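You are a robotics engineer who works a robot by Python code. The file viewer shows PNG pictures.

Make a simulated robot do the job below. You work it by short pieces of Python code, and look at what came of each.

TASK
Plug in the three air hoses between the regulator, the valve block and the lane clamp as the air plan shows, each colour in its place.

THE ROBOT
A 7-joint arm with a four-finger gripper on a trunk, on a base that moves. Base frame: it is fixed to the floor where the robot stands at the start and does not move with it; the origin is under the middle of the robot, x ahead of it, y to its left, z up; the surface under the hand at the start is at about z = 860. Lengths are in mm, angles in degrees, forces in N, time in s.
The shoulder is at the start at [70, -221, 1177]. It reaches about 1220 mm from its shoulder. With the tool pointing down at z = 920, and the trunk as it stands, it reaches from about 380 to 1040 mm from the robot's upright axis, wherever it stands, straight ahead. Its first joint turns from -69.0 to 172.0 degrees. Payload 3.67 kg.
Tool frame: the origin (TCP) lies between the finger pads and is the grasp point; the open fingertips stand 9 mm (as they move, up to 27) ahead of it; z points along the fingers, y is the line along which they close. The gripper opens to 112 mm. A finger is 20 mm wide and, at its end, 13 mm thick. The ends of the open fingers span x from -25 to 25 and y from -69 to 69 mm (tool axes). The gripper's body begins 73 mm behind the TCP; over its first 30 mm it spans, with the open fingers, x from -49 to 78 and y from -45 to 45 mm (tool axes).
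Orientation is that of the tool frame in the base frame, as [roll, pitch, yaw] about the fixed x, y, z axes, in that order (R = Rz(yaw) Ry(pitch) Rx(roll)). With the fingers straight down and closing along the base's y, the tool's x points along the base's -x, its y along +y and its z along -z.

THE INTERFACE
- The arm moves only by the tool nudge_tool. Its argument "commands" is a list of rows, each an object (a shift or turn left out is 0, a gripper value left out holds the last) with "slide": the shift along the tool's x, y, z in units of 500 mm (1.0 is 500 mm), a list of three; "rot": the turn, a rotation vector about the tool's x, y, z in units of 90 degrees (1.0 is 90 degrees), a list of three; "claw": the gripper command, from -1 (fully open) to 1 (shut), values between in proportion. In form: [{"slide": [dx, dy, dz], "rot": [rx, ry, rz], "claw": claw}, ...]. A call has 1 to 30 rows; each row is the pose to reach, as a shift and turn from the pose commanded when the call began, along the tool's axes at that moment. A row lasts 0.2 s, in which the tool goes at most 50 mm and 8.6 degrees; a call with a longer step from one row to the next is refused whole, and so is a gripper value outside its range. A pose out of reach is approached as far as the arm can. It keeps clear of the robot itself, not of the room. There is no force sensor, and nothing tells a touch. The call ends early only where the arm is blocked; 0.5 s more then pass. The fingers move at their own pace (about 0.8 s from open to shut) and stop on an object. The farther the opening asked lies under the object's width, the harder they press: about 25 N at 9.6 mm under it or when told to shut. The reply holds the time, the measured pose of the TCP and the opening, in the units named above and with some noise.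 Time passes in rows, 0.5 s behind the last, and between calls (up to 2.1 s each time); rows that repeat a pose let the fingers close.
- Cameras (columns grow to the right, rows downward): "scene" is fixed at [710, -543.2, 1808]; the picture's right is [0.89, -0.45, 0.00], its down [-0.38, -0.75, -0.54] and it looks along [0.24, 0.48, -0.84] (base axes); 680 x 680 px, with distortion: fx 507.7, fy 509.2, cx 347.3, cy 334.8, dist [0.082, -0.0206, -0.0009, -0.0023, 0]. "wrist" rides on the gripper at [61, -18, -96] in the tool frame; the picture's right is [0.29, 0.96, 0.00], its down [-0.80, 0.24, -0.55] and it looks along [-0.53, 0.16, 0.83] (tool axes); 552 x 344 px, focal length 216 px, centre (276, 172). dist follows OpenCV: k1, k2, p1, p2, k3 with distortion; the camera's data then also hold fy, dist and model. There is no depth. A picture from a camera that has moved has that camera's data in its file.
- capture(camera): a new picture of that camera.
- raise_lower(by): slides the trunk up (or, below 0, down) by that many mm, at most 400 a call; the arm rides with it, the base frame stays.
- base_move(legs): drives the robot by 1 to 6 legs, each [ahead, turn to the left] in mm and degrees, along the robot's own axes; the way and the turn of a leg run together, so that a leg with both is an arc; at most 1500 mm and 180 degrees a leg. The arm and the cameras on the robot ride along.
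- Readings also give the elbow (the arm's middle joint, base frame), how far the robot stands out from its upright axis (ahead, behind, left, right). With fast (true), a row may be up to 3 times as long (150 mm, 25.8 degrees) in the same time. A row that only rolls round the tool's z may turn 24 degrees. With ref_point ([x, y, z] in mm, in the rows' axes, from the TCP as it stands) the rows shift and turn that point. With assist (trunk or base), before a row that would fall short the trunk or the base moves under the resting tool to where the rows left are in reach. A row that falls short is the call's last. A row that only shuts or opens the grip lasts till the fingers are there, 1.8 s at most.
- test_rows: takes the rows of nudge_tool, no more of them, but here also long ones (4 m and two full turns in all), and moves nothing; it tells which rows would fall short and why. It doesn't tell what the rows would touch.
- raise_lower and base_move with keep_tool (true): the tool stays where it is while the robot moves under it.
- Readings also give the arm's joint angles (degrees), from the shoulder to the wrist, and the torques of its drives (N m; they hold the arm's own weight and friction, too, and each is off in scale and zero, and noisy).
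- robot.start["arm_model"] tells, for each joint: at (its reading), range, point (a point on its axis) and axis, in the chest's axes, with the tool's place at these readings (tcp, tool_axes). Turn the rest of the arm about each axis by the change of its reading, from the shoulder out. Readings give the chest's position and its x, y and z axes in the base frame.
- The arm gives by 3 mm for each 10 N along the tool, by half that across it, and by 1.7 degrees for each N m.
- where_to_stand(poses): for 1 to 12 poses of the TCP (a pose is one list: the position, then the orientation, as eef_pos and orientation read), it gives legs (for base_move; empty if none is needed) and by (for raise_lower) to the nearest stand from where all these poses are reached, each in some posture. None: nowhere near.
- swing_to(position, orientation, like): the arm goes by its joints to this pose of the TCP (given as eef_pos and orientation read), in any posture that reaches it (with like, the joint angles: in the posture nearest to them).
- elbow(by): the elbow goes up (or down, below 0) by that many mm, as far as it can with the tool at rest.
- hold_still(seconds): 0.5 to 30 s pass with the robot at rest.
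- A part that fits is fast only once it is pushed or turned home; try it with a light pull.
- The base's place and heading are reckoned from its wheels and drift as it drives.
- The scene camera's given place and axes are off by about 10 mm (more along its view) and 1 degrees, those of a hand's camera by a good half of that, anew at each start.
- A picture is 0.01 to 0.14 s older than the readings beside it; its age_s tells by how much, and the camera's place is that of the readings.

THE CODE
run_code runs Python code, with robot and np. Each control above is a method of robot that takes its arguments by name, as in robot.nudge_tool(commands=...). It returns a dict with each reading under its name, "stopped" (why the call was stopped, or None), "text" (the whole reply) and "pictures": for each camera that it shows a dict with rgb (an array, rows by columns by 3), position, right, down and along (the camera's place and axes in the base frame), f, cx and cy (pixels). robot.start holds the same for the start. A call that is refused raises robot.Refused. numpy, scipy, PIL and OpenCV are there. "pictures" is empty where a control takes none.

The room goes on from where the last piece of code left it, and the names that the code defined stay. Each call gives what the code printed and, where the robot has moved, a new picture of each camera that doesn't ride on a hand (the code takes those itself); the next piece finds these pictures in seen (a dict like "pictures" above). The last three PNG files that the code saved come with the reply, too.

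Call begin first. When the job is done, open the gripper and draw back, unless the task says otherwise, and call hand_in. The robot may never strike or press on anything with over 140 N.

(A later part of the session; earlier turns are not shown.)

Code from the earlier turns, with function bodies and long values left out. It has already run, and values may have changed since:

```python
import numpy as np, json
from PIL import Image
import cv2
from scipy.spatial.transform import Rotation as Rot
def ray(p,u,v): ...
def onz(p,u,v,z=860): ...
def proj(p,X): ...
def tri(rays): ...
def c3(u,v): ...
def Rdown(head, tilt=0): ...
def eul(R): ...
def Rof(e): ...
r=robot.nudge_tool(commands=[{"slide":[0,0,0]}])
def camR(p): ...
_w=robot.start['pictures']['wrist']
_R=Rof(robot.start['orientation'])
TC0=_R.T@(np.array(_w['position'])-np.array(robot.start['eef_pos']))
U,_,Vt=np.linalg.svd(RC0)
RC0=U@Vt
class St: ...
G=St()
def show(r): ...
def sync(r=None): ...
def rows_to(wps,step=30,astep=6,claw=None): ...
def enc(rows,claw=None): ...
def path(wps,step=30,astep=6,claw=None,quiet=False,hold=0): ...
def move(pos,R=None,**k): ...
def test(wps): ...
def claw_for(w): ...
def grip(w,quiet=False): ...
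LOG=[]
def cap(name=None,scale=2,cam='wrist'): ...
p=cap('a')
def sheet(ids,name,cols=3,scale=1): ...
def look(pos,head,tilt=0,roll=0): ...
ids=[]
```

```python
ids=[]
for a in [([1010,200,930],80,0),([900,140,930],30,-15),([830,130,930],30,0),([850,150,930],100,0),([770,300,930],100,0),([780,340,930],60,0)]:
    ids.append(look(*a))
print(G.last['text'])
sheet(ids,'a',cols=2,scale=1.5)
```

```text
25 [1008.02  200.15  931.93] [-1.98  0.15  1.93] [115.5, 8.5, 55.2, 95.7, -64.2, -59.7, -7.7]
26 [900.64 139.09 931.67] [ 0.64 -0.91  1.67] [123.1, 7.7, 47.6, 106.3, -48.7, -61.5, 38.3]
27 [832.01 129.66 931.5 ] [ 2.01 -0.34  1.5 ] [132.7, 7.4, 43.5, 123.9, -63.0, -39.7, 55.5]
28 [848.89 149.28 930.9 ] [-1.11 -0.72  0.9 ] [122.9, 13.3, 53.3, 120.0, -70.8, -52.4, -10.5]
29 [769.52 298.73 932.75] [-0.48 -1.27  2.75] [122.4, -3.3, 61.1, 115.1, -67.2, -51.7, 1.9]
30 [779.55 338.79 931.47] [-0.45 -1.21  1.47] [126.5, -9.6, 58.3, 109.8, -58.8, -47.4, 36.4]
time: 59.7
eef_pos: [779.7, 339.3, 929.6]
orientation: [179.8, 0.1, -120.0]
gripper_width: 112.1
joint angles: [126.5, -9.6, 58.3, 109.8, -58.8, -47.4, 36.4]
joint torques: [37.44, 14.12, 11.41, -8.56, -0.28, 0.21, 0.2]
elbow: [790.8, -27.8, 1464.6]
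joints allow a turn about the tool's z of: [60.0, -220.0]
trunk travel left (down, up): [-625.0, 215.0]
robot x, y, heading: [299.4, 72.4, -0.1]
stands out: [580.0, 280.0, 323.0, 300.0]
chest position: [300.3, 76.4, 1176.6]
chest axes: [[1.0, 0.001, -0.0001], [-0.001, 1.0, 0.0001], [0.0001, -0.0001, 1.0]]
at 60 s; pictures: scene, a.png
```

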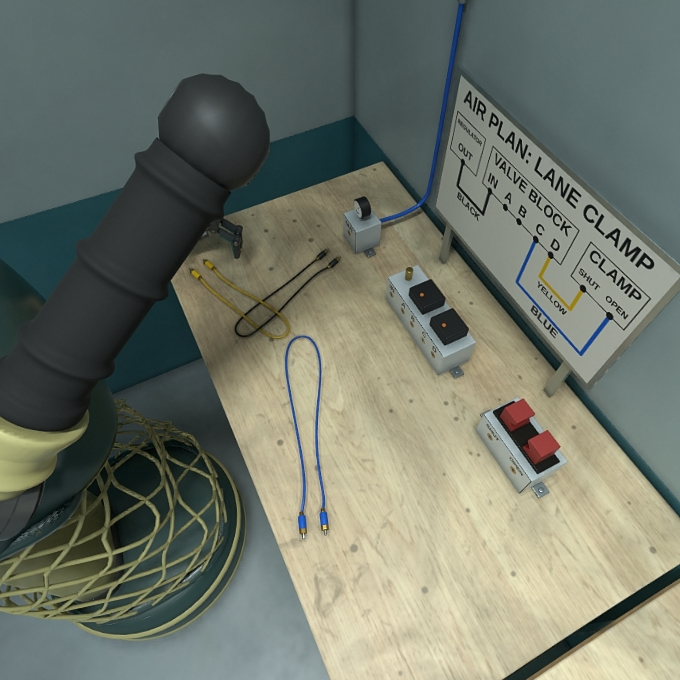

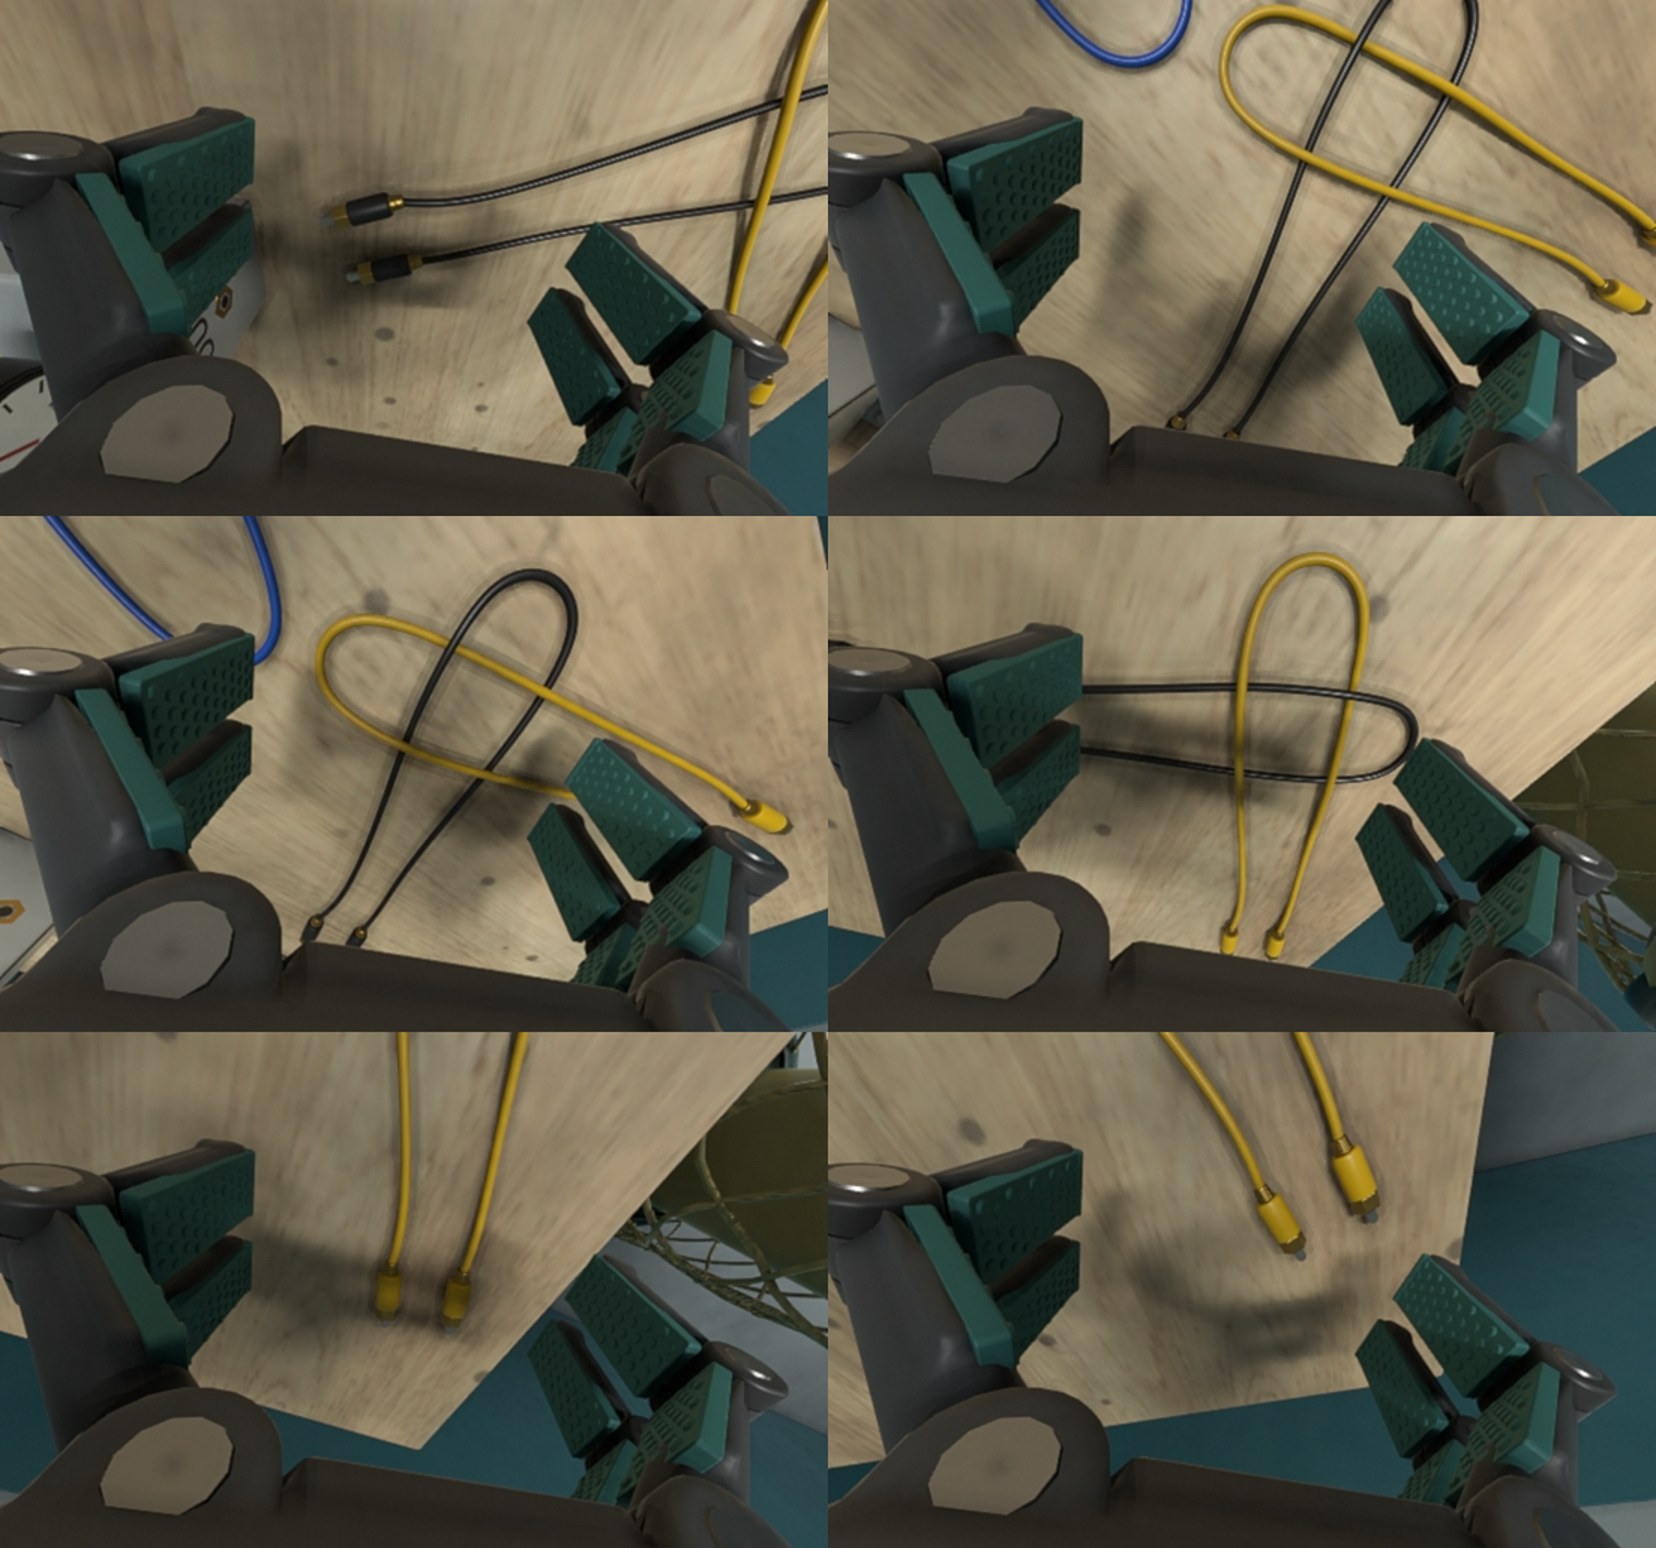

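```python
from scipy.optimize import least_squares
from scipy import ndimage as ndi
HE=dict(t=TC0.copy(),R=RC0.copy(),f=216.5,cx=276.,cy=172.)
def cam(p,he=None,pose=None):
    he=he or HE
    tcp,R=pose if pose is not None else p.get('adj',(p['tcp'],p['R']))
    Rc=R@he['R']
    return dict(position=tcp+R@he['t'],right=Rc[:,0],down=Rc[:,1],along=Rc[:,2],f=he['f'],cx=he['cx'],cy=he['cy'])
def rect(p,O,ex,ey,half,res,c=None,interp=cv2.INTER_CUBIC):
    c=c or cam(p)
    hx,hy=(half,half) if np.isscalar(half) else half
    a=np.arange(-round(hx/res),round(hx/res)+1)*res; b=np.arange(-round(hy/res),round(hy/res)+1)*res
    A,B=np.meshgrid(a,b)
    X=np.array(O)+A[...,None]*np.array(ex)+B[...,None]*np.array(ey)
    uv=proj(c,X.reshape(-1,3)).reshape(len(b),len(a),2).astype(np.float32)
    dep=(X-c['position'])@c['along']
    uv[dep<5]=-100
    return cv2.remap(p['rgb'],uv[...,0],uv[...,1],interp),uv
# rough hand-read pixels (from the sheets)
obs={ 'D':{7:(229,205),8:(234,177),9:(228,194),10:(244,185),6:(231,196),15:(335,217),19:(38,52)},
'C':{7:(275,215),8:(283,188),9:(268,191),10:(275,205),6:(261,203),18:(150,202)},
'B':{7:(322,226),8:(332,200),9:(317,187),10:(303,224),6:(293,211),16:(163,187),18:(188,198),19:(178,142)},
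'A':{9:(366,182),6:(321,217),16:(211,198),17:(218,172),18:(224,195),19:(221,170),10:(324,237)},
'IN':{16:(268,211),17:(278,186),18:(274,190),19:(264,198),10:(346,251)},
'OUT':{20:(289,219),21:(302,183),22:(296,189),23:(278,208),24:(239,262),25:(149,201)},
'OPEN':{11:(216,202),12:(224,174),13:(218,196),14:(234,179)},
'SHUT':{11:(295,219),12:(307,194),13:(289,189),14:(287,213),15:(184,184)}}
SK={}
for k,o in obs.items():
    X,e=tri([ray(cam(LOG[i]),*uv) for i,uv in o.items()]); SK[k]=X; print(k,X,np.array(e))
tiles=[]
for k,o in obs.items():
    row=[rect(LOG[i],SK[k],[0,-1,0],[0,0,-1],16,0.2)[0] for i in o]
    row+= [np.zeros_like(row[0])]*(8-len(row))
    tiles.append(np.hstack(row))
Image.fromarray(np.vstack(tiles)).save('a.png')
```

```text
D [1092.91 -130.56  906.32] [2.35 1.09 3.17 2.24 0.56 3.01 4.15]
C [1094.44  -89.05  905.44] [1.93 1.89 2.04 1.59 1.02 2.55]
B [1093.69  -44.41  906.23] [2.87 2.3  3.19 1.09 0.59 1.93 0.57 4.25]
A [1093.71   -4.35  905.85] [4.27 2.21 2.18 1.39 1.26 3.37 0.71]
IN [1095.08   46.03  904.57] [1.17 0.55 1.35 1.22 0.94]
OUT [1099.06  258.57  902.98] [0.79 1.25 0.76 0.76 2.08 0.58]
OPEN [1093.94 -400.48  905.33] [0.94 1.05 0.56 0.53]
SHUT [1092.43 -329.29  906.97] [0.75 1.81 0.68 0.61 1.85]
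at 60 s; pictures: a.png
```

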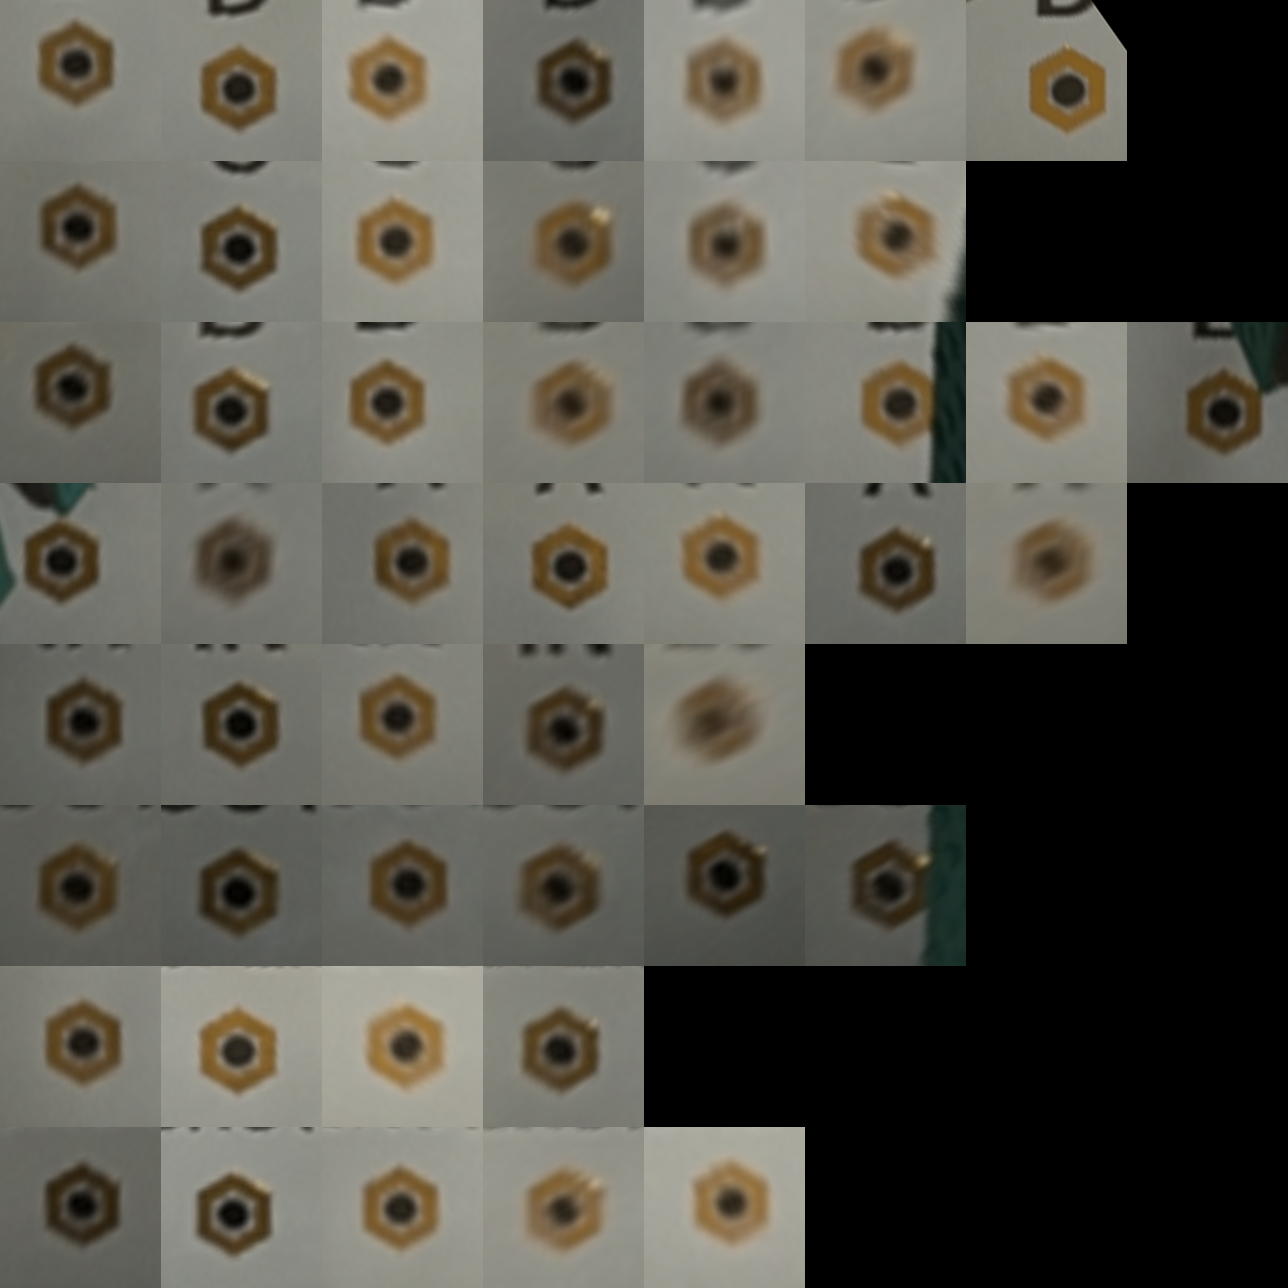

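```python
def sock_fit(p,X,c=None,half=14,res=0.25,search=5):
    c=c or cam(p)
    im,uv=rect(p,X,[0,-1,0],[0,0,-1],half+search,res,c)
    n=im.shape[0]; a=(np.arange(n)-n//2)*res; A,B=np.meshgrid(a,a)
    g=im.astype(float)
    L=g.mean(2); 
    dog=ndi.gaussian_filter(L,1.5/res)-ndi.gaussian_filter(L,5/res)
    dog[np.hypot(A,B)>search+1]=1e9
    j=np.unravel_index(np.argmin(dog),dog.shape); c0=np.array([A[j],B[j]])
    m=np.hypot(A-c0[0],B-c0[1])<10.0
    m&=~((g[...,1]>g[...,0]+12))
    Am,Bm,Y=A[m],B[m],g[m]
    def hexd(x,y): return np.maximum(np.abs(x),np.maximum(np.abs(.5*x+.866*y),np.abs(.5*x-.866*y)))
    def f(q):
        x,y=Am-q[0],Bm-q[1]; s=abs(q[2])+.05; h=hexd(x,y); sg=lambda d:1/(1+np.exp(np.clip(d/s,-40,40)))
        M=np.stack([np.ones_like(x),sg(h-7.5),sg(h-4.2),sg(np.hypot(x,y)-3.1)],1)
        co=np.linalg.lstsq(M,Y,rcond=None)[0]
        return (M@co-Y).ravel()
    s=least_squares(f,[c0[0],c0[1],.4],loss='soft_l1',f_scale=5)
    Xc=np.array(X)+np.array([0,-s.x[0],-s.x[1]])
    return proj(c,Xc)[0],Xc,abs(s.x[2]),np.sqrt(np.mean(s.fun**2))
OBS={}
for k,o in obs.items():
    OBS[k]={}
    for i in o:
        uv,Xc,bl,rms=sock_fit(LOG[i],SK[k]); OBS[k][i]=uv
        print(k,i,uv-np.array(o[i]),round(bl,2),round(rms,1),end=' | ')
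    print()
# gripper mask for open hand
st=np.stack([LOG[i]['rgb'] for i in range(5,31)]).astype(float)
mx=np.percentile(st[...,0],80,axis=0)
GM=ndi.binary_dilation(ndi.binary_closing(mx<110,iterations=3,border_value=0)|(mx<110),iterations=6)
GM[70:125,0:80]=True
Image.fromarray((LOG[7]['rgb']*(~GM[...,None])).astype(np.uint8)).save('a.png')
```

```text
D 7 [0.3  0.03] 0.34 5.4 | D 8 [ 0.59 -0.42] 0.28 4.9 | D 9 [-0.61  0.83] 0.42 4.7 | D 10 [ 0.29 -0.02] 0.37 7.0 | D 6 [0.36 0.29] 0.56 5.9 | D 15 [-0.41  0.59] 0.61 5.5 | D 19 [1.71 0.07] 0.19 5.0 | 
C 7 [0.06 0.24] 0.42 5.1 | C 8 [-0.65  0.27] 0.33 5.9 | C 9 [-0.68  0.19] 0.4 4.6 | C 10 [-0.27 -0.22] 0.54 8.1 | C 6 [0.3  0.21] 0.6 6.7 | C 18 [ 0.26 -0.5 ] 0.5 6.6 | 
B 7 [ 0.82 -0.14] 0.39 4.9 | B 8 [0.14 0.41] 0.35 7.9 | B 9 [-0.17 -0.31] 0.34 5.0 | B 10 [ 0.06 -0.7 ] 0.58 5.0 | B 6 [ 0.39 -0.3 ] 0.64 5.1 | B 16 [-1.41 -0.05] 0.41 19.7 | B 18 [-0.42  0.04] 0.46 4.9 | B 19 [0.38 0.57] 0.32 9.0 | 
A 9 [-0.59  0.17] 0.32 7.0 | A 6 [-0.37 -0.01] 0.6 4.8 | A 16 [0.47 0.16] 0.39 7.2 | A 17 [-0.09  0.19] 0.3 6.1 | A 18 [-0.19 -0.24] 0.44 4.3 | A 19 [0.45 0.52] 0.35 5.6 | A 10 [ 0.05 -0.01] 0.63 5.0 | 
IN 16 [ 0.48 -0.13] 0.4 4.9 | IN 17 [0.14 0.62] 0.33 5.1 | IN 18 [-0.2   0.14] 0.4 4.2 | IN 19 [-0.31  0.11] 0.46 5.7 | IN 10 [0.11 0.39] 0.72 6.1 | 
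OUT 20 [-0.15  0.16] 0.46 4.0 | OUT 21 [ 0.08 -0.08] 0.45 5.2 | OUT 22 [-0.53 -0.03] 0.41 3.5 | OUT 23 [-0.02  0.2 ] 0.6 6.0 | OUT 24 [ 0.87 -0.34] 0.45 5.1 | OUT 25 [ 0.32 -0.45] 0.47 8.6 | 
OPEN 11 [ 0.12 -0.28] 0.38 4.4 | OPEN 12 [-0.11 -0.33] 0.3 4.9 | OPEN 13 [-0.32 -0.46] 0.43 4.7 | OPEN 14 [0.27 0.05] 0.39 5.2 | 
SHUT 11 [ 0.37 -0.19] 0.37 5.4 | SHUT 12 [-0.22 -0.44] 0.34 7.5 | SHUT 13 [-0.07  0.27] 0.37 4.5 | SHUT 14 [0.05 0.04] 0.53 5.8 | SHUT 15 [-0.11 -0.72] 0.52 4.7 |
at 60 s; pictures: a.png
```

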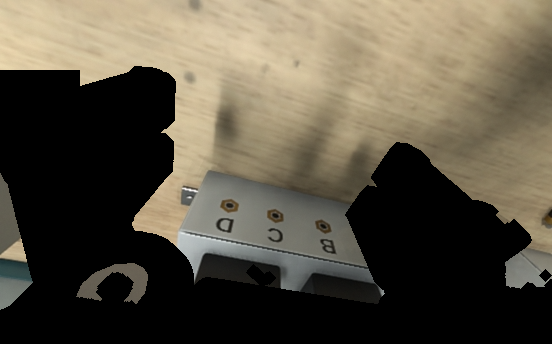

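```python
from scipy.sparse import lil_matrix
GM=ndi.binary_fill_holes(np.pad(GM,((0,1),(1,1)),constant_values=False))[:-1,1:-1]|GM
GM[255:,:200]=True
HE0=dict(t=TC0.copy(),R=RC0.copy(),f=216.5,cx=276.,cy=172.)
def BA(OBS,TAB,sp=0.7,sr=0.08,spx=0.25,fitf=True,verbose=True):
    # OBS: name->{img:uv}; TAB: list of {img:uv} on the table plane
    ims=sorted({i for o in OBS.values() for i in o}|{i for o in TAB for i in o}); ii={i:k for k,i in enumerate(ims)}
    names=list(OBS); N=len(ims)
    X0=[tri([ray(cam(LOG[i]),*uv) for i,uv in OBS[k].items()])[0] for k in names]
    T0=[np.mean([onz(cam(LOG[i]),*uv,ZT) for i,uv in o.items()],0)[:2] for o in TAB]
    x0=np.concatenate([HE['t']-TC0,np.degrees(Rot.from_matrix(RC0.T@HE['R']).as_rotvec()),[HE['f']-216.5,HE['cx']-276,HE['cy']-172,ZT-860],np.zeros(6*N),np.ravel(X0),np.ravel(T0)])
    oi=[];op=[];ouv=[];ow=[]
    for j,k in enumerate(names):
        for i,uv in OBS[k].items(): oi.append(ii[i]);op.append(j);ouv.append(uv);ow.append(1/spx)
    for j,o in enumerate(TAB):
        for i,uv in o.items(): oi.append(ii[i]);op.append(len(names)+j);ouv.append(uv);ow.append(1/0.4)
    oi,op,ouv,ow=map(np.array,(oi,op,ouv,ow))
    P0=np.array([LOG[i]['tcp'] for i in ims]);R0=np.array([LOG[i]['R'] for i in ims]); b=10+6*N; b2=b+3*len(names)
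    def unpack(x):
        he=dict(t=TC0+x[:3],R=RC0@Rot.from_rotvec(np.radians(x[3:6])).as_matrix(),f=216.5+x[6],cx=276+x[7],cy=172+x[8])
        d=x[10:b].reshape(N,6); P=P0+d[:,:3]; R=Rot.from_rotvec(np.radians(d[:,3:])).as_matrix()@R0
        X=np.vstack([x[b:b2].reshape(-1,3),np.c_[x[b2:].reshape(-1,2),np.full(len(TAB),860+x[9])]])
        return he,d,P,R,X
    def f(x):
        he,d,P,R,X=unpack(x)
        Rc=R@he['R'];C=P+R@he['t']
        c=np.einsum('nij,ni->nj',Rc[oi],X[op]-C[oi])
        e=(c[:,:2]/c[:,2:]*he['f']+[he['cx'],he['cy']]-ouv)*ow[:,None]
        e=e/np.sqrt(np.sqrt(1+(e**2).sum(1,keepdims=True)/4))
        return np.concatenate([e.ravel(),(d/[sp,sp,sp,sr,sr,sr]).ravel(),x[:10]/[5,5,5,.7,.7,.7,(1.5 if fitf else .01),.6,.6,10]])
    m=2*len(oi); Sp=lil_matrix((m+6*N+10,len(x0)),dtype=int); Sp[:m,:10]=1
    for n in range(len(oi)):
        Sp[2*n:2*n+2,10+6*oi[n]:16+6*oi[n]]=1
        if op[n]<len(names): Sp[2*n:2*n+2,b+3*op[n]:b+3*op[n]+3]=1
        else: q=b2+2*(op[n]-len(names)); Sp[2*n:2*n+2,q:q+2]=1
    for n in range(6*N): Sp[m+n,10+n]=1
    for n in range(10): Sp[m+6*N+n,n]=1
    from scipy.optimize._numdiff import approx_derivative,group_columns
    import scipy.sparse as sps, scipy.sparse.linalg as spl
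    Sp=Sp.tocsr(); gr=group_columns(Sp); x=x0
    for it in range(15):
        J=approx_derivative(f,x,method='2-point',abs_step=1e-5,sparsity=(Sp,gr)); r=f(x)
        H=(J.T@J+1e-6*sps.eye(len(x))).tocsc(); lu=spl.splu(H); dx=-lu.solve(J.T@r); x=x+dx
        if np.abs(dx[:10]).max()<1e-3: break
    he,d,P,R,X=unpack(x); r=f(x)
    sd=np.sqrt([lu.solve(np.eye(1,len(x),k)[0])[k] for k in range(10)])
    e=np.hypot(*r[:m].reshape(-1,2).T)/ow
    if verbose:
        print('he',x[:10],'\nsd',sd,'\npose rms',d.std(0),'px rms',np.sqrt(np.mean(e[op<len(names)]**2)), 'tab med',np.median(e[op>=len(names)]) if TAB else None)
        for j,k in enumerate(names): print(k,X[j])
    return he,{k:X[j] for j,k in enumerate(names)},{i:(P[k],R[k]) for i,k in ii.items()},860+x[9],(e,op-len(names))
ZT=860.
HE,SK,adj,_,_=BA(OBS,[])
for i,a in adj.items(): LOG[i]['adj']=a
```

```text
he [-5.26 -0.55  4.48  0.17 -0.03 -0.13  0.53 -0.2  -0.09  0.  ] 
sd [ 1.02  0.94  1.45  0.2   0.19  0.11  1.07  0.55  0.57 10.  ] 
pose rms [0.42 0.46 0.44 0.01 0.01 0.01] px rms 0.09075068529579734 tab med None
D [1095.91 -130.73  904.82]
C [1096.11  -90.62  904.72]
B [1096.09  -45.54  904.77]
A [1096.3    -5.41  904.61]
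IN [1096.49   44.74  904.49]
OUT [1096.33  255.28  905.33]
OPEN [1094.27 -400.33  905.81]
SHUT [1094.15 -330.82  905.91]
at 60 s; pictures: none, as the robot has not moved
```

```python
move([860,200,1000],Rdown(20),quiet=True)
ids=[]
for a in [([1010,-90,960],0,0,25),([1010,-90,960],0,0,-25),([1040,-90,925],0,40,0),([1020,-90,990],0,-15,0),([1000,-110,980],50,0,0),([1000,-80,980],-50,0,0)]:
    ids.append(look(*a))
sheet(ids,'a')
print(G.last['text'])
test([([800,-300,960],Rdown(-60)),([755,-320,930],Rdown(-108))])
```

```text
31 [1011.15  -89.19  962.58] [1.15 0.81 2.58] [135.3, 7.1, 23.6, 106.5, -57.7, -57.7, 57.2]
32 [1010.87  -90.5   960.78] [ 0.87 -0.5   0.78] [127.2, 41.8, 37.5, 109.1, -45.2, -42.5, 33.0]
33 [1039.76  -90.08  926.42] [-0.24 -0.08  1.42] [131.9, 25.0, 25.1, 124.0, -137.8, -40.5, 121.2]
34 [1019.78  -89.9   992.  ] [-0.22  0.1   2.  ] [129.3, 25.5, 34.5, 98.4, -41.9, -67.2, 37.8]
35 [1000.86 -110.09  981.64] [ 0.86 -0.09  1.64] [131.2, 34.2, 37.7, 110.7, -63.5, -57.1, 2.9]
36 [999.95 -78.73 980.71] [-0.05  1.27  0.71] [139.1, 18.1, 23.0, 110.2, -43.0, -43.3, 91.1]
time: 78.7
eef_pos: [999.2, -78.9, 980.3]
orientation: [179.9, -0.2, 130.3]
gripper_width: 112.1
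joint angles: [139.1, 18.1, 23.0, 110.2, -43.0, -43.3, 91.1]
joint torques: [39.39, -3.01, 8.83, -10.38, -0.19, 0.05, 0.19]
elbow: [722.8, -292.0, 1532.7]
joints allow a turn about the tool's z of: [130.0, -280.0]
trunk travel left (down, up): [-625.0, 215.0]
robot x, y, heading: [299.3, 72.4, -0.1]
stands out: [773.0, 280.0, 300.0, 454.0]
chest position: [300.4, 74.9, 1177.5]
chest axes: [[1.0, 0.001, -0.0002], [-0.001, 1.0, 0.0003], [0.0002, -0.0003, 1.0]]
every row is in reach
at 79 s; pictures: scene, a.png
```

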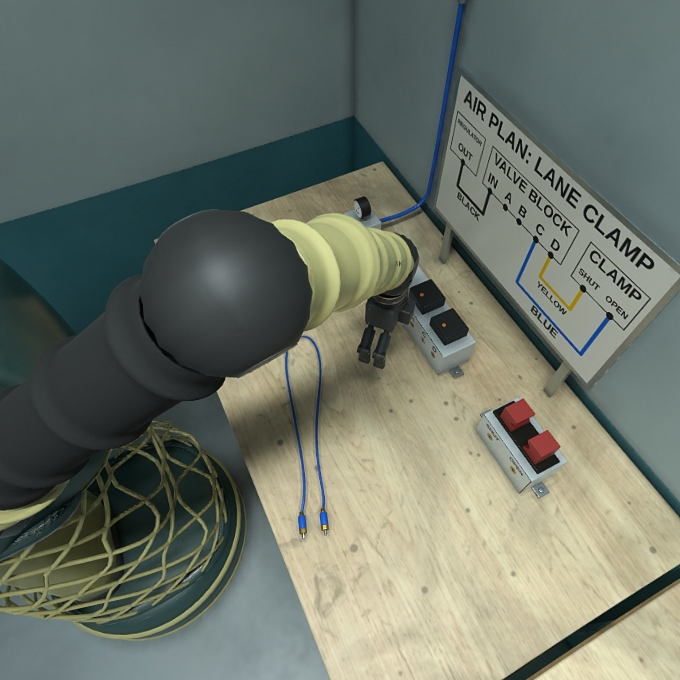

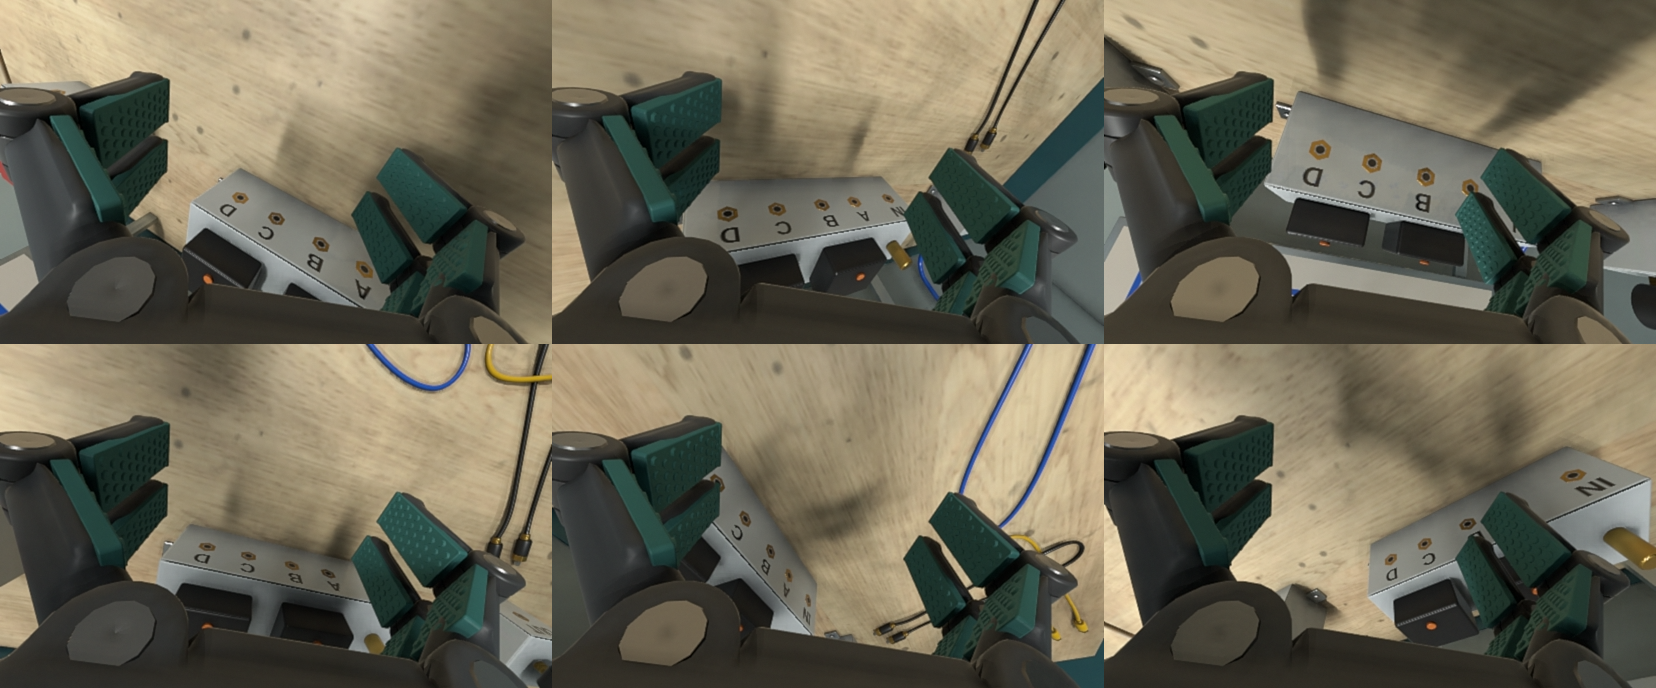

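```python
ids=[]
for a in [([800,-300,960],-40,0,0),([745,-340,915],-20,0,0),([745,-345,915],-70,0,0),([745,-330,915],-108,0,0),([745,-350,915],-140,0,0),([745,-360,915],-108,-20,0)]:
    ids.append(look(*a)); print(G.last['elbow'])
sheet(ids,'a',cols=2,scale=1.5)
print(G.last['text'])
```

```text
37 [ 801.63 -299.05  961.25] [1.63 0.95 1.25] [160.6, 36.7, -4.9, 134.5, -63.2, -36.8, 78.3]
[544.7, -458.2, 1554.2]
38 [ 746.4  -340.53  916.25] [ 1.4  -0.53  1.25] [162.7, 41.9, -14.5, 138.7, -76.1, -33.8, 62.5]
[519.6, -501.4, 1531.3]
39 [ 745.63 -344.13  915.54] [0.63 0.87 0.54] [159.7, 33.0, -17.6, 138.3, -67.2, -24.7, 105.0]
[549.8, -438.6, 1567.1]
40 [ 744.88 -330.09  915.78] [-0.12 -0.09  0.78] [156.0, 23.9, -18.6, 139.2, -53.1, -16.1, 132.8]
[592.6, -367.3, 1593.4]
41 [ 744.59 -349.95  916.43] [-0.41  0.05  1.43] [154.7, 20.7, -22.7, 138.1, -34.9, -12.7, 144.5]
[610.4, -342.4, 1599.2]
42 [ 746.1  -360.34  915.51] [ 1.1  -0.34  0.51] [169.7, 44.9, -28.8, 134.6, -36.0, -22.6, 101.9]
[468.1, -523.3, 1522.2]
time: 92.4
eef_pos: [745.1, -360.1, 915.8]
orientation: [179.8, -20.0, 72.0]
gripper_width: 112.1
joint angles: [169.7, 44.9, -28.8, 134.6, -36.0, -22.6, 101.9]
joint torques: [17.76, -28.4, 8.56, -3.92, 0.13, 0.39, 0.14]
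elbow: [468.1, -523.3, 1522.2]
joints allow a turn about the tool's z of: [170.0, -270.0]
trunk travel left (down, up): [-625.0, 215.0]
robot x, y, heading: [299.3, 72.4, -0.1]
stands out: [520.0, 280.0, 300.0, 694.0]
chest position: [300.0, 74.5, 1176.0]
chest axes: [[1.0, 0.001, 0.0], [-0.001, 1.0, 0.0005], [0.0, -0.0005, 1.0]]
at 92 s; pictures: scene, a.png
```

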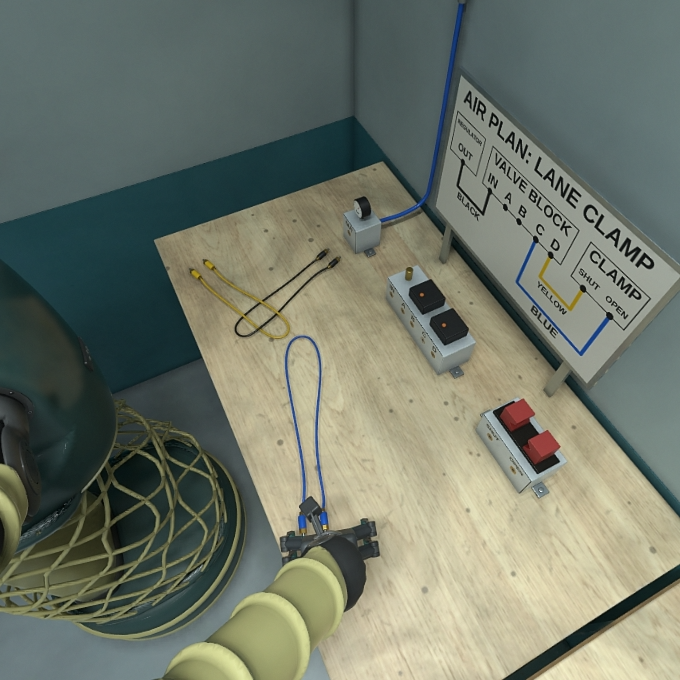

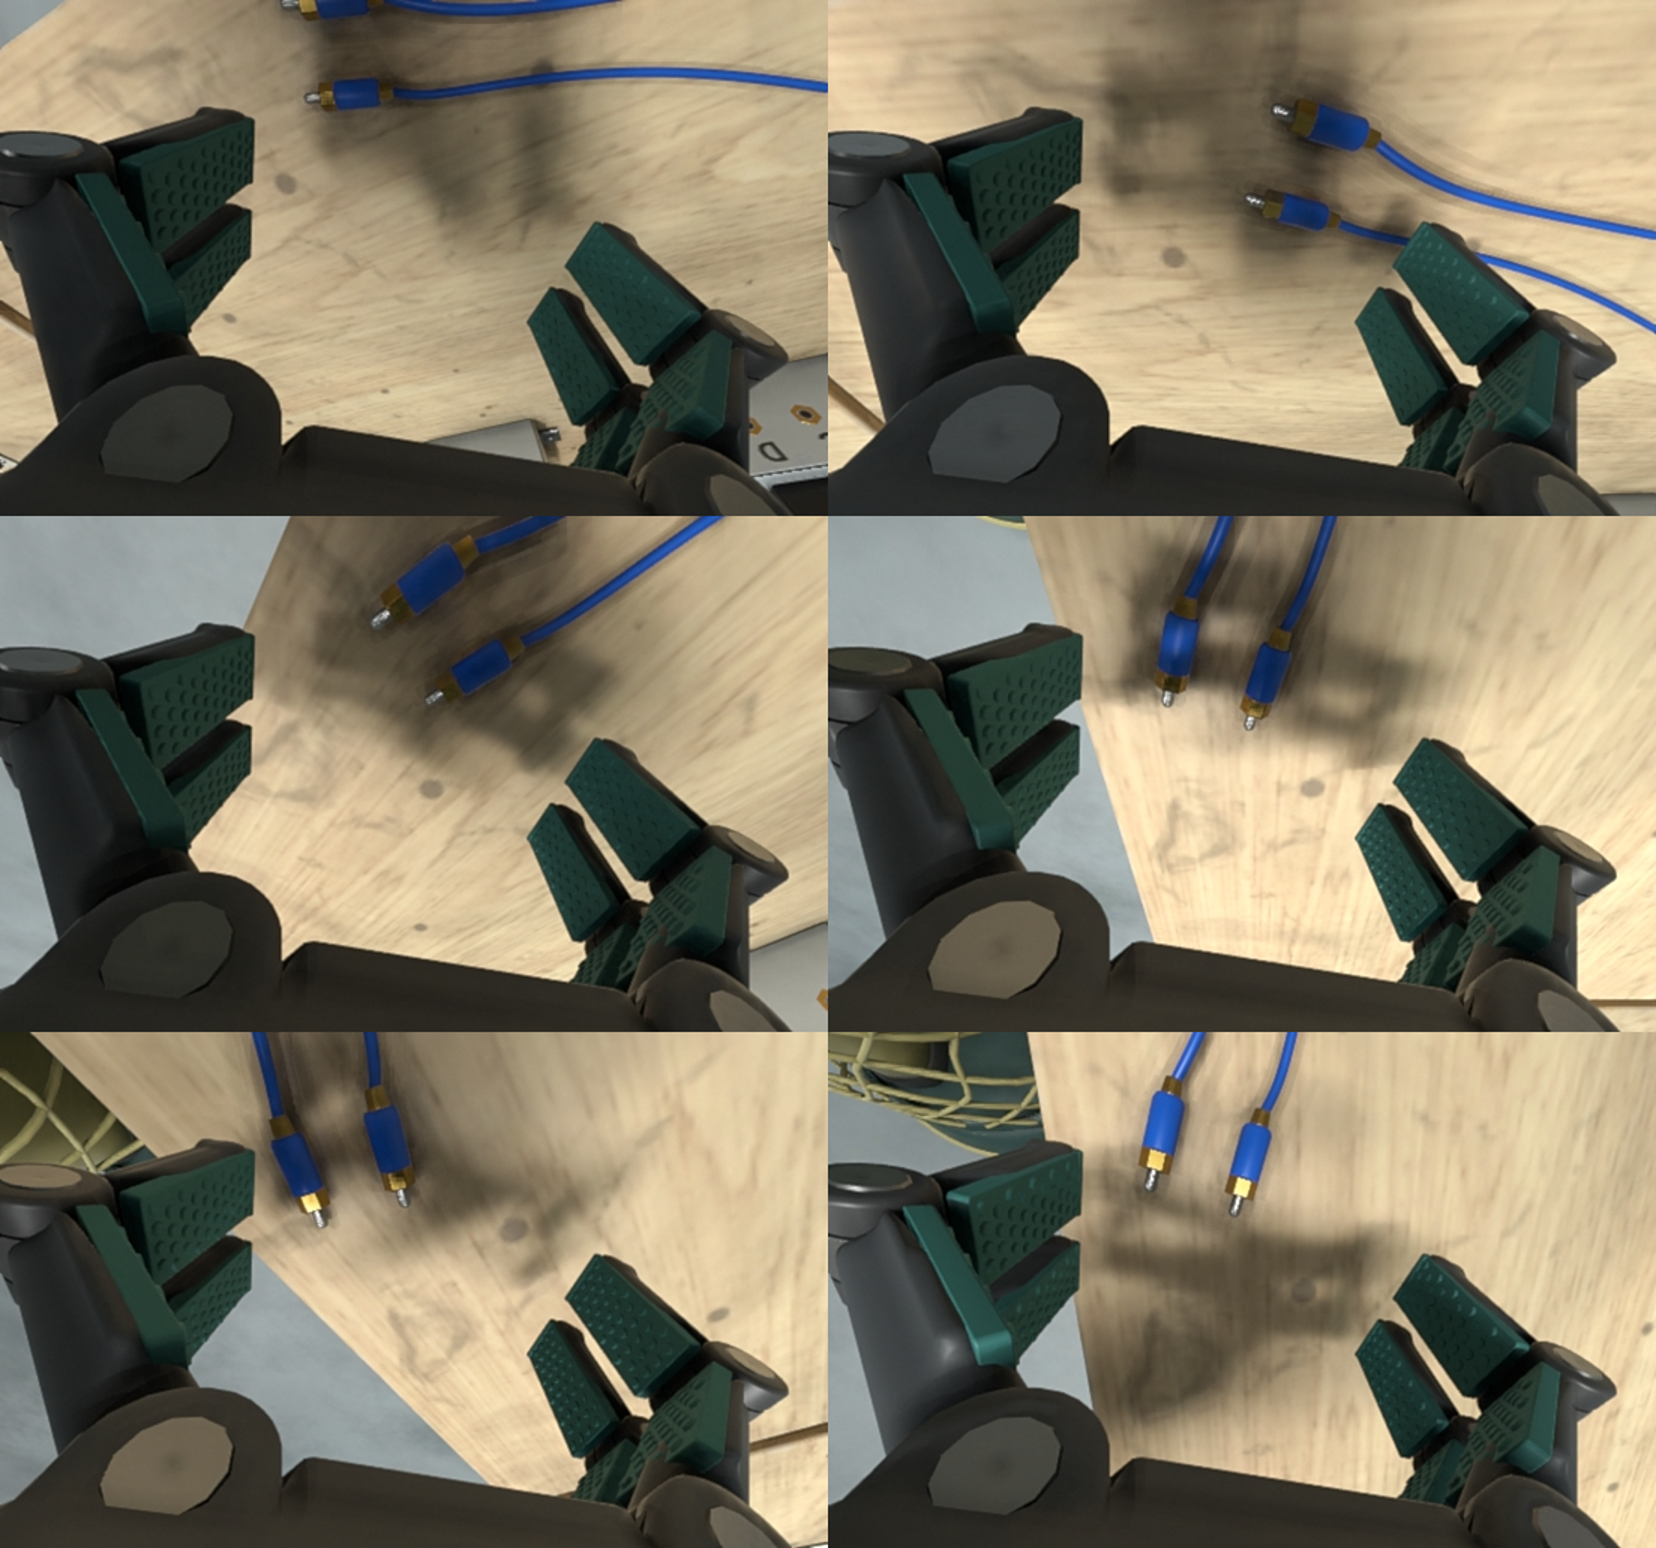

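```python
import time
t0=time.time()
for i in range(31,37):
    for k in SK:
        c=cam(LOG[i]); uv=proj(c,SK[k])[0]
        if (SK[k]-c['position'])@c['along']<20 or not(12<uv[0]<540 and 12<uv[1]<330) or GM[int(uv[1])-3:int(uv[1])+4,int(uv[0])-3:int(uv[0])+4].any() or np.linalg.norm(SK[k]-c['position'])>300: continue
        u2,Xc,bl,rms=sock_fit(LOG[i],SK[k]); print(i,k,u2-uv,round(bl,2),round(rms,1))
        if rms<9 and bl<.65: OBS[k][i]=u2
OBS['B'].pop(16,None)
RES=0.7; OX,OY=np.meshgrid(np.arange(690,1090,RES),np.arange(-600,450,RES))
def ortho(p,z):
    c=cam(p); X=np.stack([OX,OY,np.full_like(OX,z)],-1)
    uv=proj(c,X.reshape(-1,3)).reshape(*OX.shape,2).astype(np.float32); dep=(X-c['position'])@c['along']
    uv[dep<20]=-100
    g=p['rgb'].astype(np.float32); s=g.sum(2)+1
    r_,g_,b_=g[...,0]/s,g[...,1]/s,g[...,2]/s
    wood=(r_>.355)&(r_<.45)&(b_>.19)&(b_<.305)&(s>130)&~GM
    wood=ndi.binary_erosion(ndi.binary_closing(wood,iterations=1),iterations=3)
    L=cv2.remap(np.log(s),uv[...,0],uv[...,1],cv2.INTER_CUBIC); M=cv2.remap(wood.astype(np.float32),uv[...,0],uv[...,1],cv2.INTER_LINEAR)>.99
    M&=np.linalg.norm(X-c['position'],axis=-1)<2.0*(c['position'][2]-z)
    Mf=M.astype(np.float32); gb=lambda a,s:cv2.GaussianBlur(a,(0,0),s)
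    H=(gb(L*Mf,1.3)/(gb(Mf,1.3)+1e-4)-gb(L*Mf,5)/(gb(Mf,5)+1e-4))*Mf
    return H,M
def table_feats(ids,z,W=20,S=9,nper=25):
    O={i:ortho(LOG[i],z) for i in ids}
    OK={i:cv2.erode(O[i][1].astype(np.uint8),np.ones((2*W+7,2*W+7),np.uint8),borderValue=0)>0 for i in ids}
    used=np.zeros(OX.shape,np.uint8); TAB=[]
    for i in ids:
        m=(OK[i]&(used==0)); m[:W+S+1]=0;m[-W-S-1:]=0;m[:,:W+S+1]=0;m[:,-W-S-1:]=0
        pts=cv2.goodFeaturesToTrack(O[i][0],nper,0.02,30,mask=m.astype(np.uint8),blockSize=21)
        if pts is None: continue
        for x,y in pts[:,0].astype(int):
            T=O[i][0][y-W:y+W+1,x-W:x+W+1]; o={i:proj(cam(LOG[i]),[OX[y,x],OY[y,x],z])[0]}
            for j in ids:
                if j==i or not OK[j][y,x]: continue
                C=cv2.matchTemplate(O[j][0][y-W-S:y+W+S+1,x-W-S:x+W+S+1],T,cv2.TM_CCOEFF_NORMED)
                b,a=np.unravel_index(C.argmax(),C.shape)
                if C[b,a]<.72 or not(0<a<2*S and 0<b<2*S): continue
                Hs=np.array([[C[b,a+1]+C[b,a-1]-2*C[b,a],(C[b+1,a+1]+C[b-1,a-1]-C[b+1,a-1]-C[b-1,a+1])/4],[0,C[b+1,a]+C[b-1,a]-2*C[b,a]]]);Hs[1,0]=Hs[0,1]
                if np.linalg.eigvalsh(-Hs)[0]<.02: continue
                d=-np.linalg.solve(Hs,[(C[b,a+1]-C[b,a-1])/2,(C[b+1,a]-C[b-1,a])/2])
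                o[j]=proj(cam(LOG[j]),[OX[y,x]+(a-S+d[0])*RES,OY[y,x]+(b-S+d[1])*RES,z])[0]
            if len(o)>=2: TAB.append(o); cv2.circle(used,(int(x),int(y)),22,1,-1)
    return TAB
IDS=list(range(5,43))
TAB=table_feats(IDS,860.); print(len(TAB),sum(map(len,TAB)),time.time()-t0)
HE,SK,adj,ZT,ee=BA(OBS,TAB)
for i,a in adj.items(): LOG[i]['adj']=a
print(ZT,time.time()-t0)
```

```text
31 D [-0.19  0.57] 0.43 5.2
31 C [0.04 0.63] 0.37 6.4
31 B [0.49 0.84] 0.35 6.3
31 A [0.98 1.05] 0.36 4.5
32 D [0.46 0.02] 0.33 6.4
32 C [ 0.05 -0.17] 0.37 4.6
32 B [-0.27 -0.29] 0.47 6.8
32 A [-0.37 -0.37] 0.6 7.7
32 IN [-0.31 -0.42] 0.62 5.7
33 D [0.08 0.83] 0.25 5.5
33 C [0.13 0.8 ] 0.25 8.5
33 B [0.22 0.69] 0.27 10.6
34 D [-0.3  -0.38] 0.45 5.7
34 C [-0.37 -0.49] 0.46 5.4
34 B [-0.35 -0.55] 0.54 3.9
34 A [-0.11 -0.57] 0.51 4.9
35 C [-0.55  1.22] 0.41 6.0
35 B [-0.63  0.93] 0.51 5.4
35 A [-0.68  0.58] 0.8 5.6
35 IN [-0.42  0.64] 0.69 5.3
36 D [ 0.65 -1.66] 0.48 5.0
36 C [ 0.68 -1.79] 0.45 4.7
36 B [ 0.98 -2.  ] 0.39 5.6
36 IN [ 1.86 -2.78] 0.36 5.7
300 1322 20.33792018890381
he [-4.96  0.86  5.13  0.22 -0.08 -0.13  0.27 -0.51 -0.26 -0.28] 
sd [0.27 0.24 0.56 0.06 0.03 0.03 0.31 0.15 0.24 0.53] 
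pose rms [0.65 0.64 0.53 0.05 0.03 0.07] px rms 0.10617318121918229 tab med 0.07732711005484885
D [1095.42 -129.13  904.52]
C [1095.49  -89.09  904.47]
B [1095.49  -44.03  904.49]
A [1095.55   -3.94  904.38]
IN [1095.53   46.06  904.4 ]
OUT [1095.77  256.18  904.48]
OPEN [1095.34 -398.97  904.48]
SHUT [1095.19 -328.93  904.61]
859.7195481506938 20.826544523239136
at 92 s; pictures: none, as the robot has not moved
```

```python
from PIL import ImageDraw
pix={'b1':{38:((1273-828)/1.5,110/1.5,(1378-828)/1.5,142/1.5),39:(373/1.5,(626-516)/1.5,476/1.5,(545-516)/1.5),40:((1167-828)/1.5,(705-516)/1.5,(1188-828)/1.5,(597-516)/1.5),41:(322/1.5,(1226-1032)/1.5,279/1.5,(1117-1032)/1.5),42:((1150-828)/1.5,(1191-1032)/1.5,(1174-828)/1.5,(1077-1032)/1.5)},
'b2':{38:((1246-828)/1.5,199/1.5,(1340-828)/1.5,223/1.5),39:(426/1.5,(701-516)/1.5,522/1.5,(642-516)/1.5),40:((1248-828)/1.5,(729-516)/1.5,(1283-828)/1.5,(630-516)/1.5),41:(404/1.5,(1205-1032)/1.5,375/1.5,(1089-1032)/1.5),42:((1234-828)/1.5,(1216-1032)/1.5,(1264-828)/1.5,(1109-1032)/1.5)}}
PL={};rows=[]
def hv(h,pitch=0): 
    h,pt=np.radians(h),np.radians(pitch); return np.array([np.cos(h)*np.cos(pt),np.sin(h)*np.cos(pt),np.sin(pt)])
def axview(p,T,a,c=None,res=0.125,half=(40,14),ctr=28):
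    # rectify on the plane that holds the axis and faces the camera; tip to the right
    c=c or cam(p); M=T-a*ctr; v=M-c['position']; n=np.cross(v,a); n/=np.linalg.norm(n)
    im,_=rect(p,M,a,n,half,res,c); im=Image.fromarray(im); d=ImageDraw.Draw(im)
    for s in range(-10,70,10):
        x=(half[0]+ctr-s)/res; d.line([(x,0),(x,25)],fill='red'); d.text((x+2,2),str(s),fill='red'); d.line([(x,im.height-25),(x,im.height)],fill='red')
    for y in (-7,0,7): d.line([(0,(half[1]+y)/res),(40,(half[1]+y)/res)],fill='red');d.line([(im.width-40,(half[1]+y)/res),(im.width,(half[1]+y)/res)],fill='red')
    return np.array(im)
for k,o in pix.items():
    T,e=tri([ray(cam(LOG[i]),q[0]-.2,q[1]-.2) for i,q in o.items()]); B,e2=tri([ray(cam(LOG[i]),q[2]-.2,q[3]-.2) for i,q in o.items()])
    a=(T-B)/np.linalg.norm(T-B); PL[k]=(T,a)
    print(k,T,B,np.linalg.norm(T-B),np.degrees(np.arctan2(a[1],a[0])),np.degrees(np.arcsin(a[2])),np.array(e),np.array(e2))
    rows.append(np.vstack([axview(LOG[i],T,a) for i in o]))
Image.fromarray(np.hstack(rows)).save('a.png')
```

```text
b1 [ 710.34 -326.1   867.97] [ 725.06 -282.99  868.27] 45.55507410669911 -108.84879130907613 -0.37991934281670564 [0.31 0.07 0.29 0.54 0.72] [0.51 0.4  0.33 1.03 0.35]
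b2 [ 746.77 -338.33  867.89] [ 761.35 -295.31  869.56] 45.44736708195379 -108.72739310628911 -2.1111299708347504 [0.42 0.7  0.25 0.45 0.74] [0.95 0.28 0.24 1.19 0.28]
at 92 s; pictures: a.png
```

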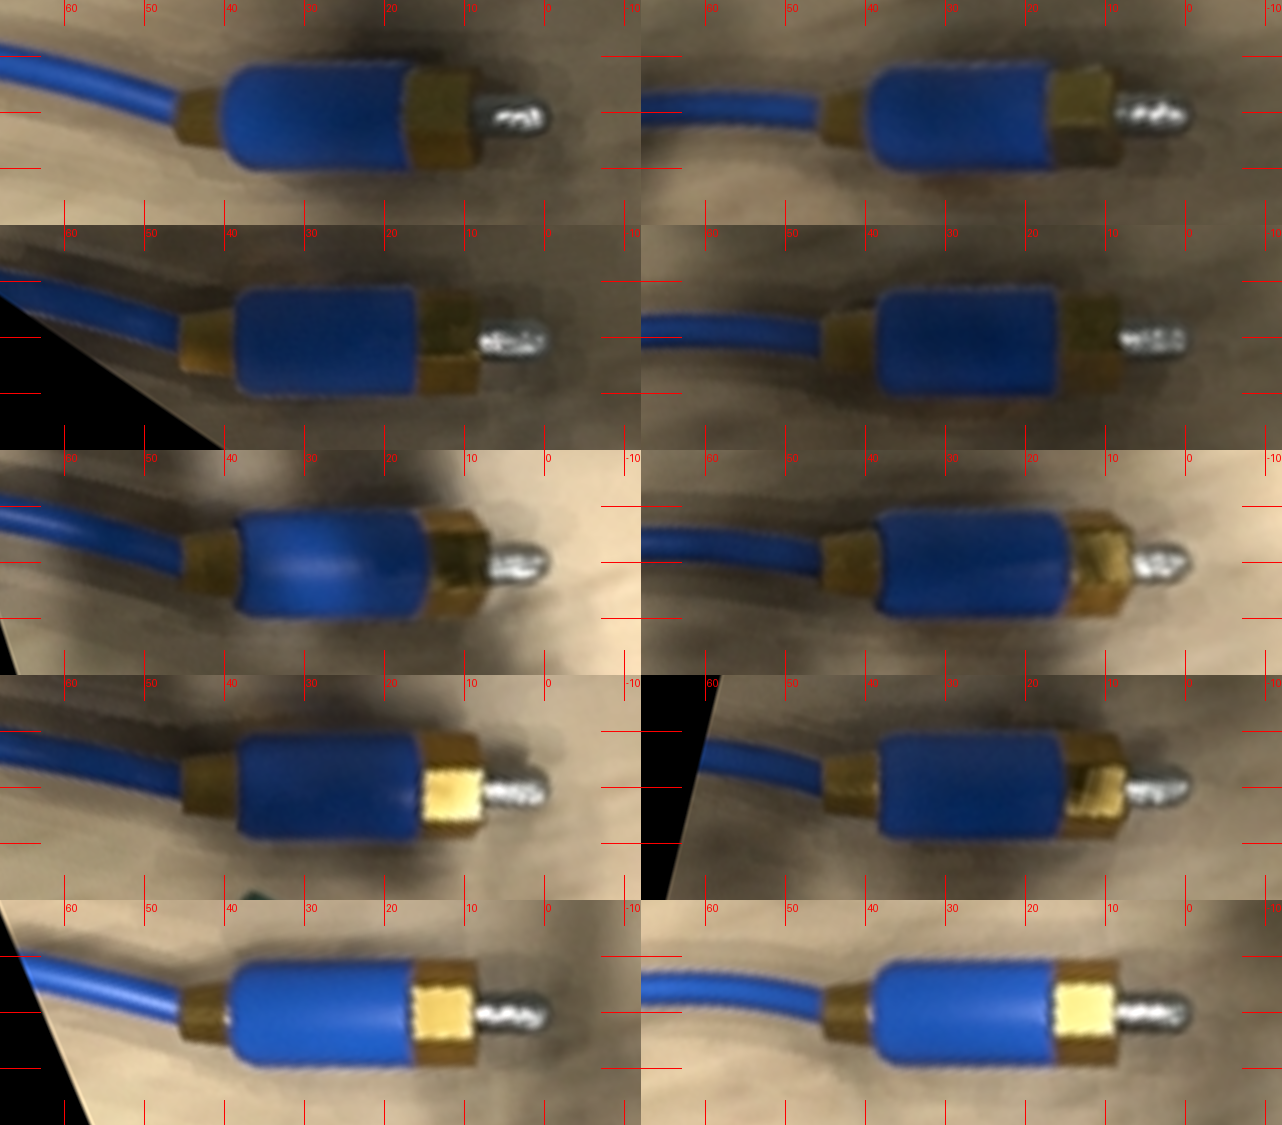

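```python
move([790,-330,960],Rdown(-108))
FI=[]
for w in (60,36,26,13):
    grip(w); FI.append(cap()['id'])
sheet(FI,'a',cols=2,scale=1.5)
def ct(): 
    return dict(position=HE['t'],right=HE['R'][:,0],down=HE['R'][:,1],along=HE['R'][:,2],f=HE['f'],cx=HE['cx'],cy=HE['cy'])
def onplane(c,u,v,ax,val):
    o,d=ray(c,u,v); return o+d*(val-o[ax])/d[ax]
for uv,y in [((338/2,157/2),-56),((337/2,243/2),-56),((334/2,281/2),-56),((333/2,342/2),-56),((797/2,296/2),56),((754/2,354/2),56),((735/2,384/2),56),((703/2,430/2),56),((862/2,487/2),56),((934/2,417/2),56)]:
    print(onplane(ct(),*uv,1,y))
```

```text
t 93.8 pos [787.0, -331.4, 958.8] ori [-179.9, -0.1, 72.1] w 112.1 q [158.8, 20.2, -17.0, 134.4, -32.1, -22.0, 114.5] stop None
   err [-3.  -1.4 -1.2] 0.17
t 94.7 pos [787.6, -330.0, 959.7] ori [-179.9, 0.0, 72.1] w 59.7 q [158.7, 20.1, -17.0, 134.4, -32.0, -22.0, 114.5] stop None
t 95.2 pos [788.0, -329.8, 960.0] ori [-179.9, 0.0, 72.1] w 35.5 q [158.7, 20.1, -17.0, 134.3, -32.0, -22.1, 114.4] stop None
t 96.1 pos [787.7, -329.5, 960.2] ori [-179.9, 0.0, 72.1] w 25.7 q [158.7, 20.1, -17.0, 134.4, -31.9, -22.1, 114.4] stop None
t 97.0 pos [788.3, -327.9, 960.9] ori [-179.9, 0.0, 72.1] w 12.8 q [158.7, 20.1, -17.0, 134.4, -31.9, -22.1, 114.4] stop None
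[ 25.63 -56.     7.13]
[  5.49 -56.     8.04]
[ -4.32 -56.     6.95]
[-23.6  -56.     7.47]
[25.51 56.    7.02]
[ 6.1  56.    8.09]
[-4.55 56.    7.52]
[-23.96  56.     7.67]
[  9.19  56.   -38.91]
[ 27.    56.   -38.57]
at 97 s; pictures: scene, a.png
```

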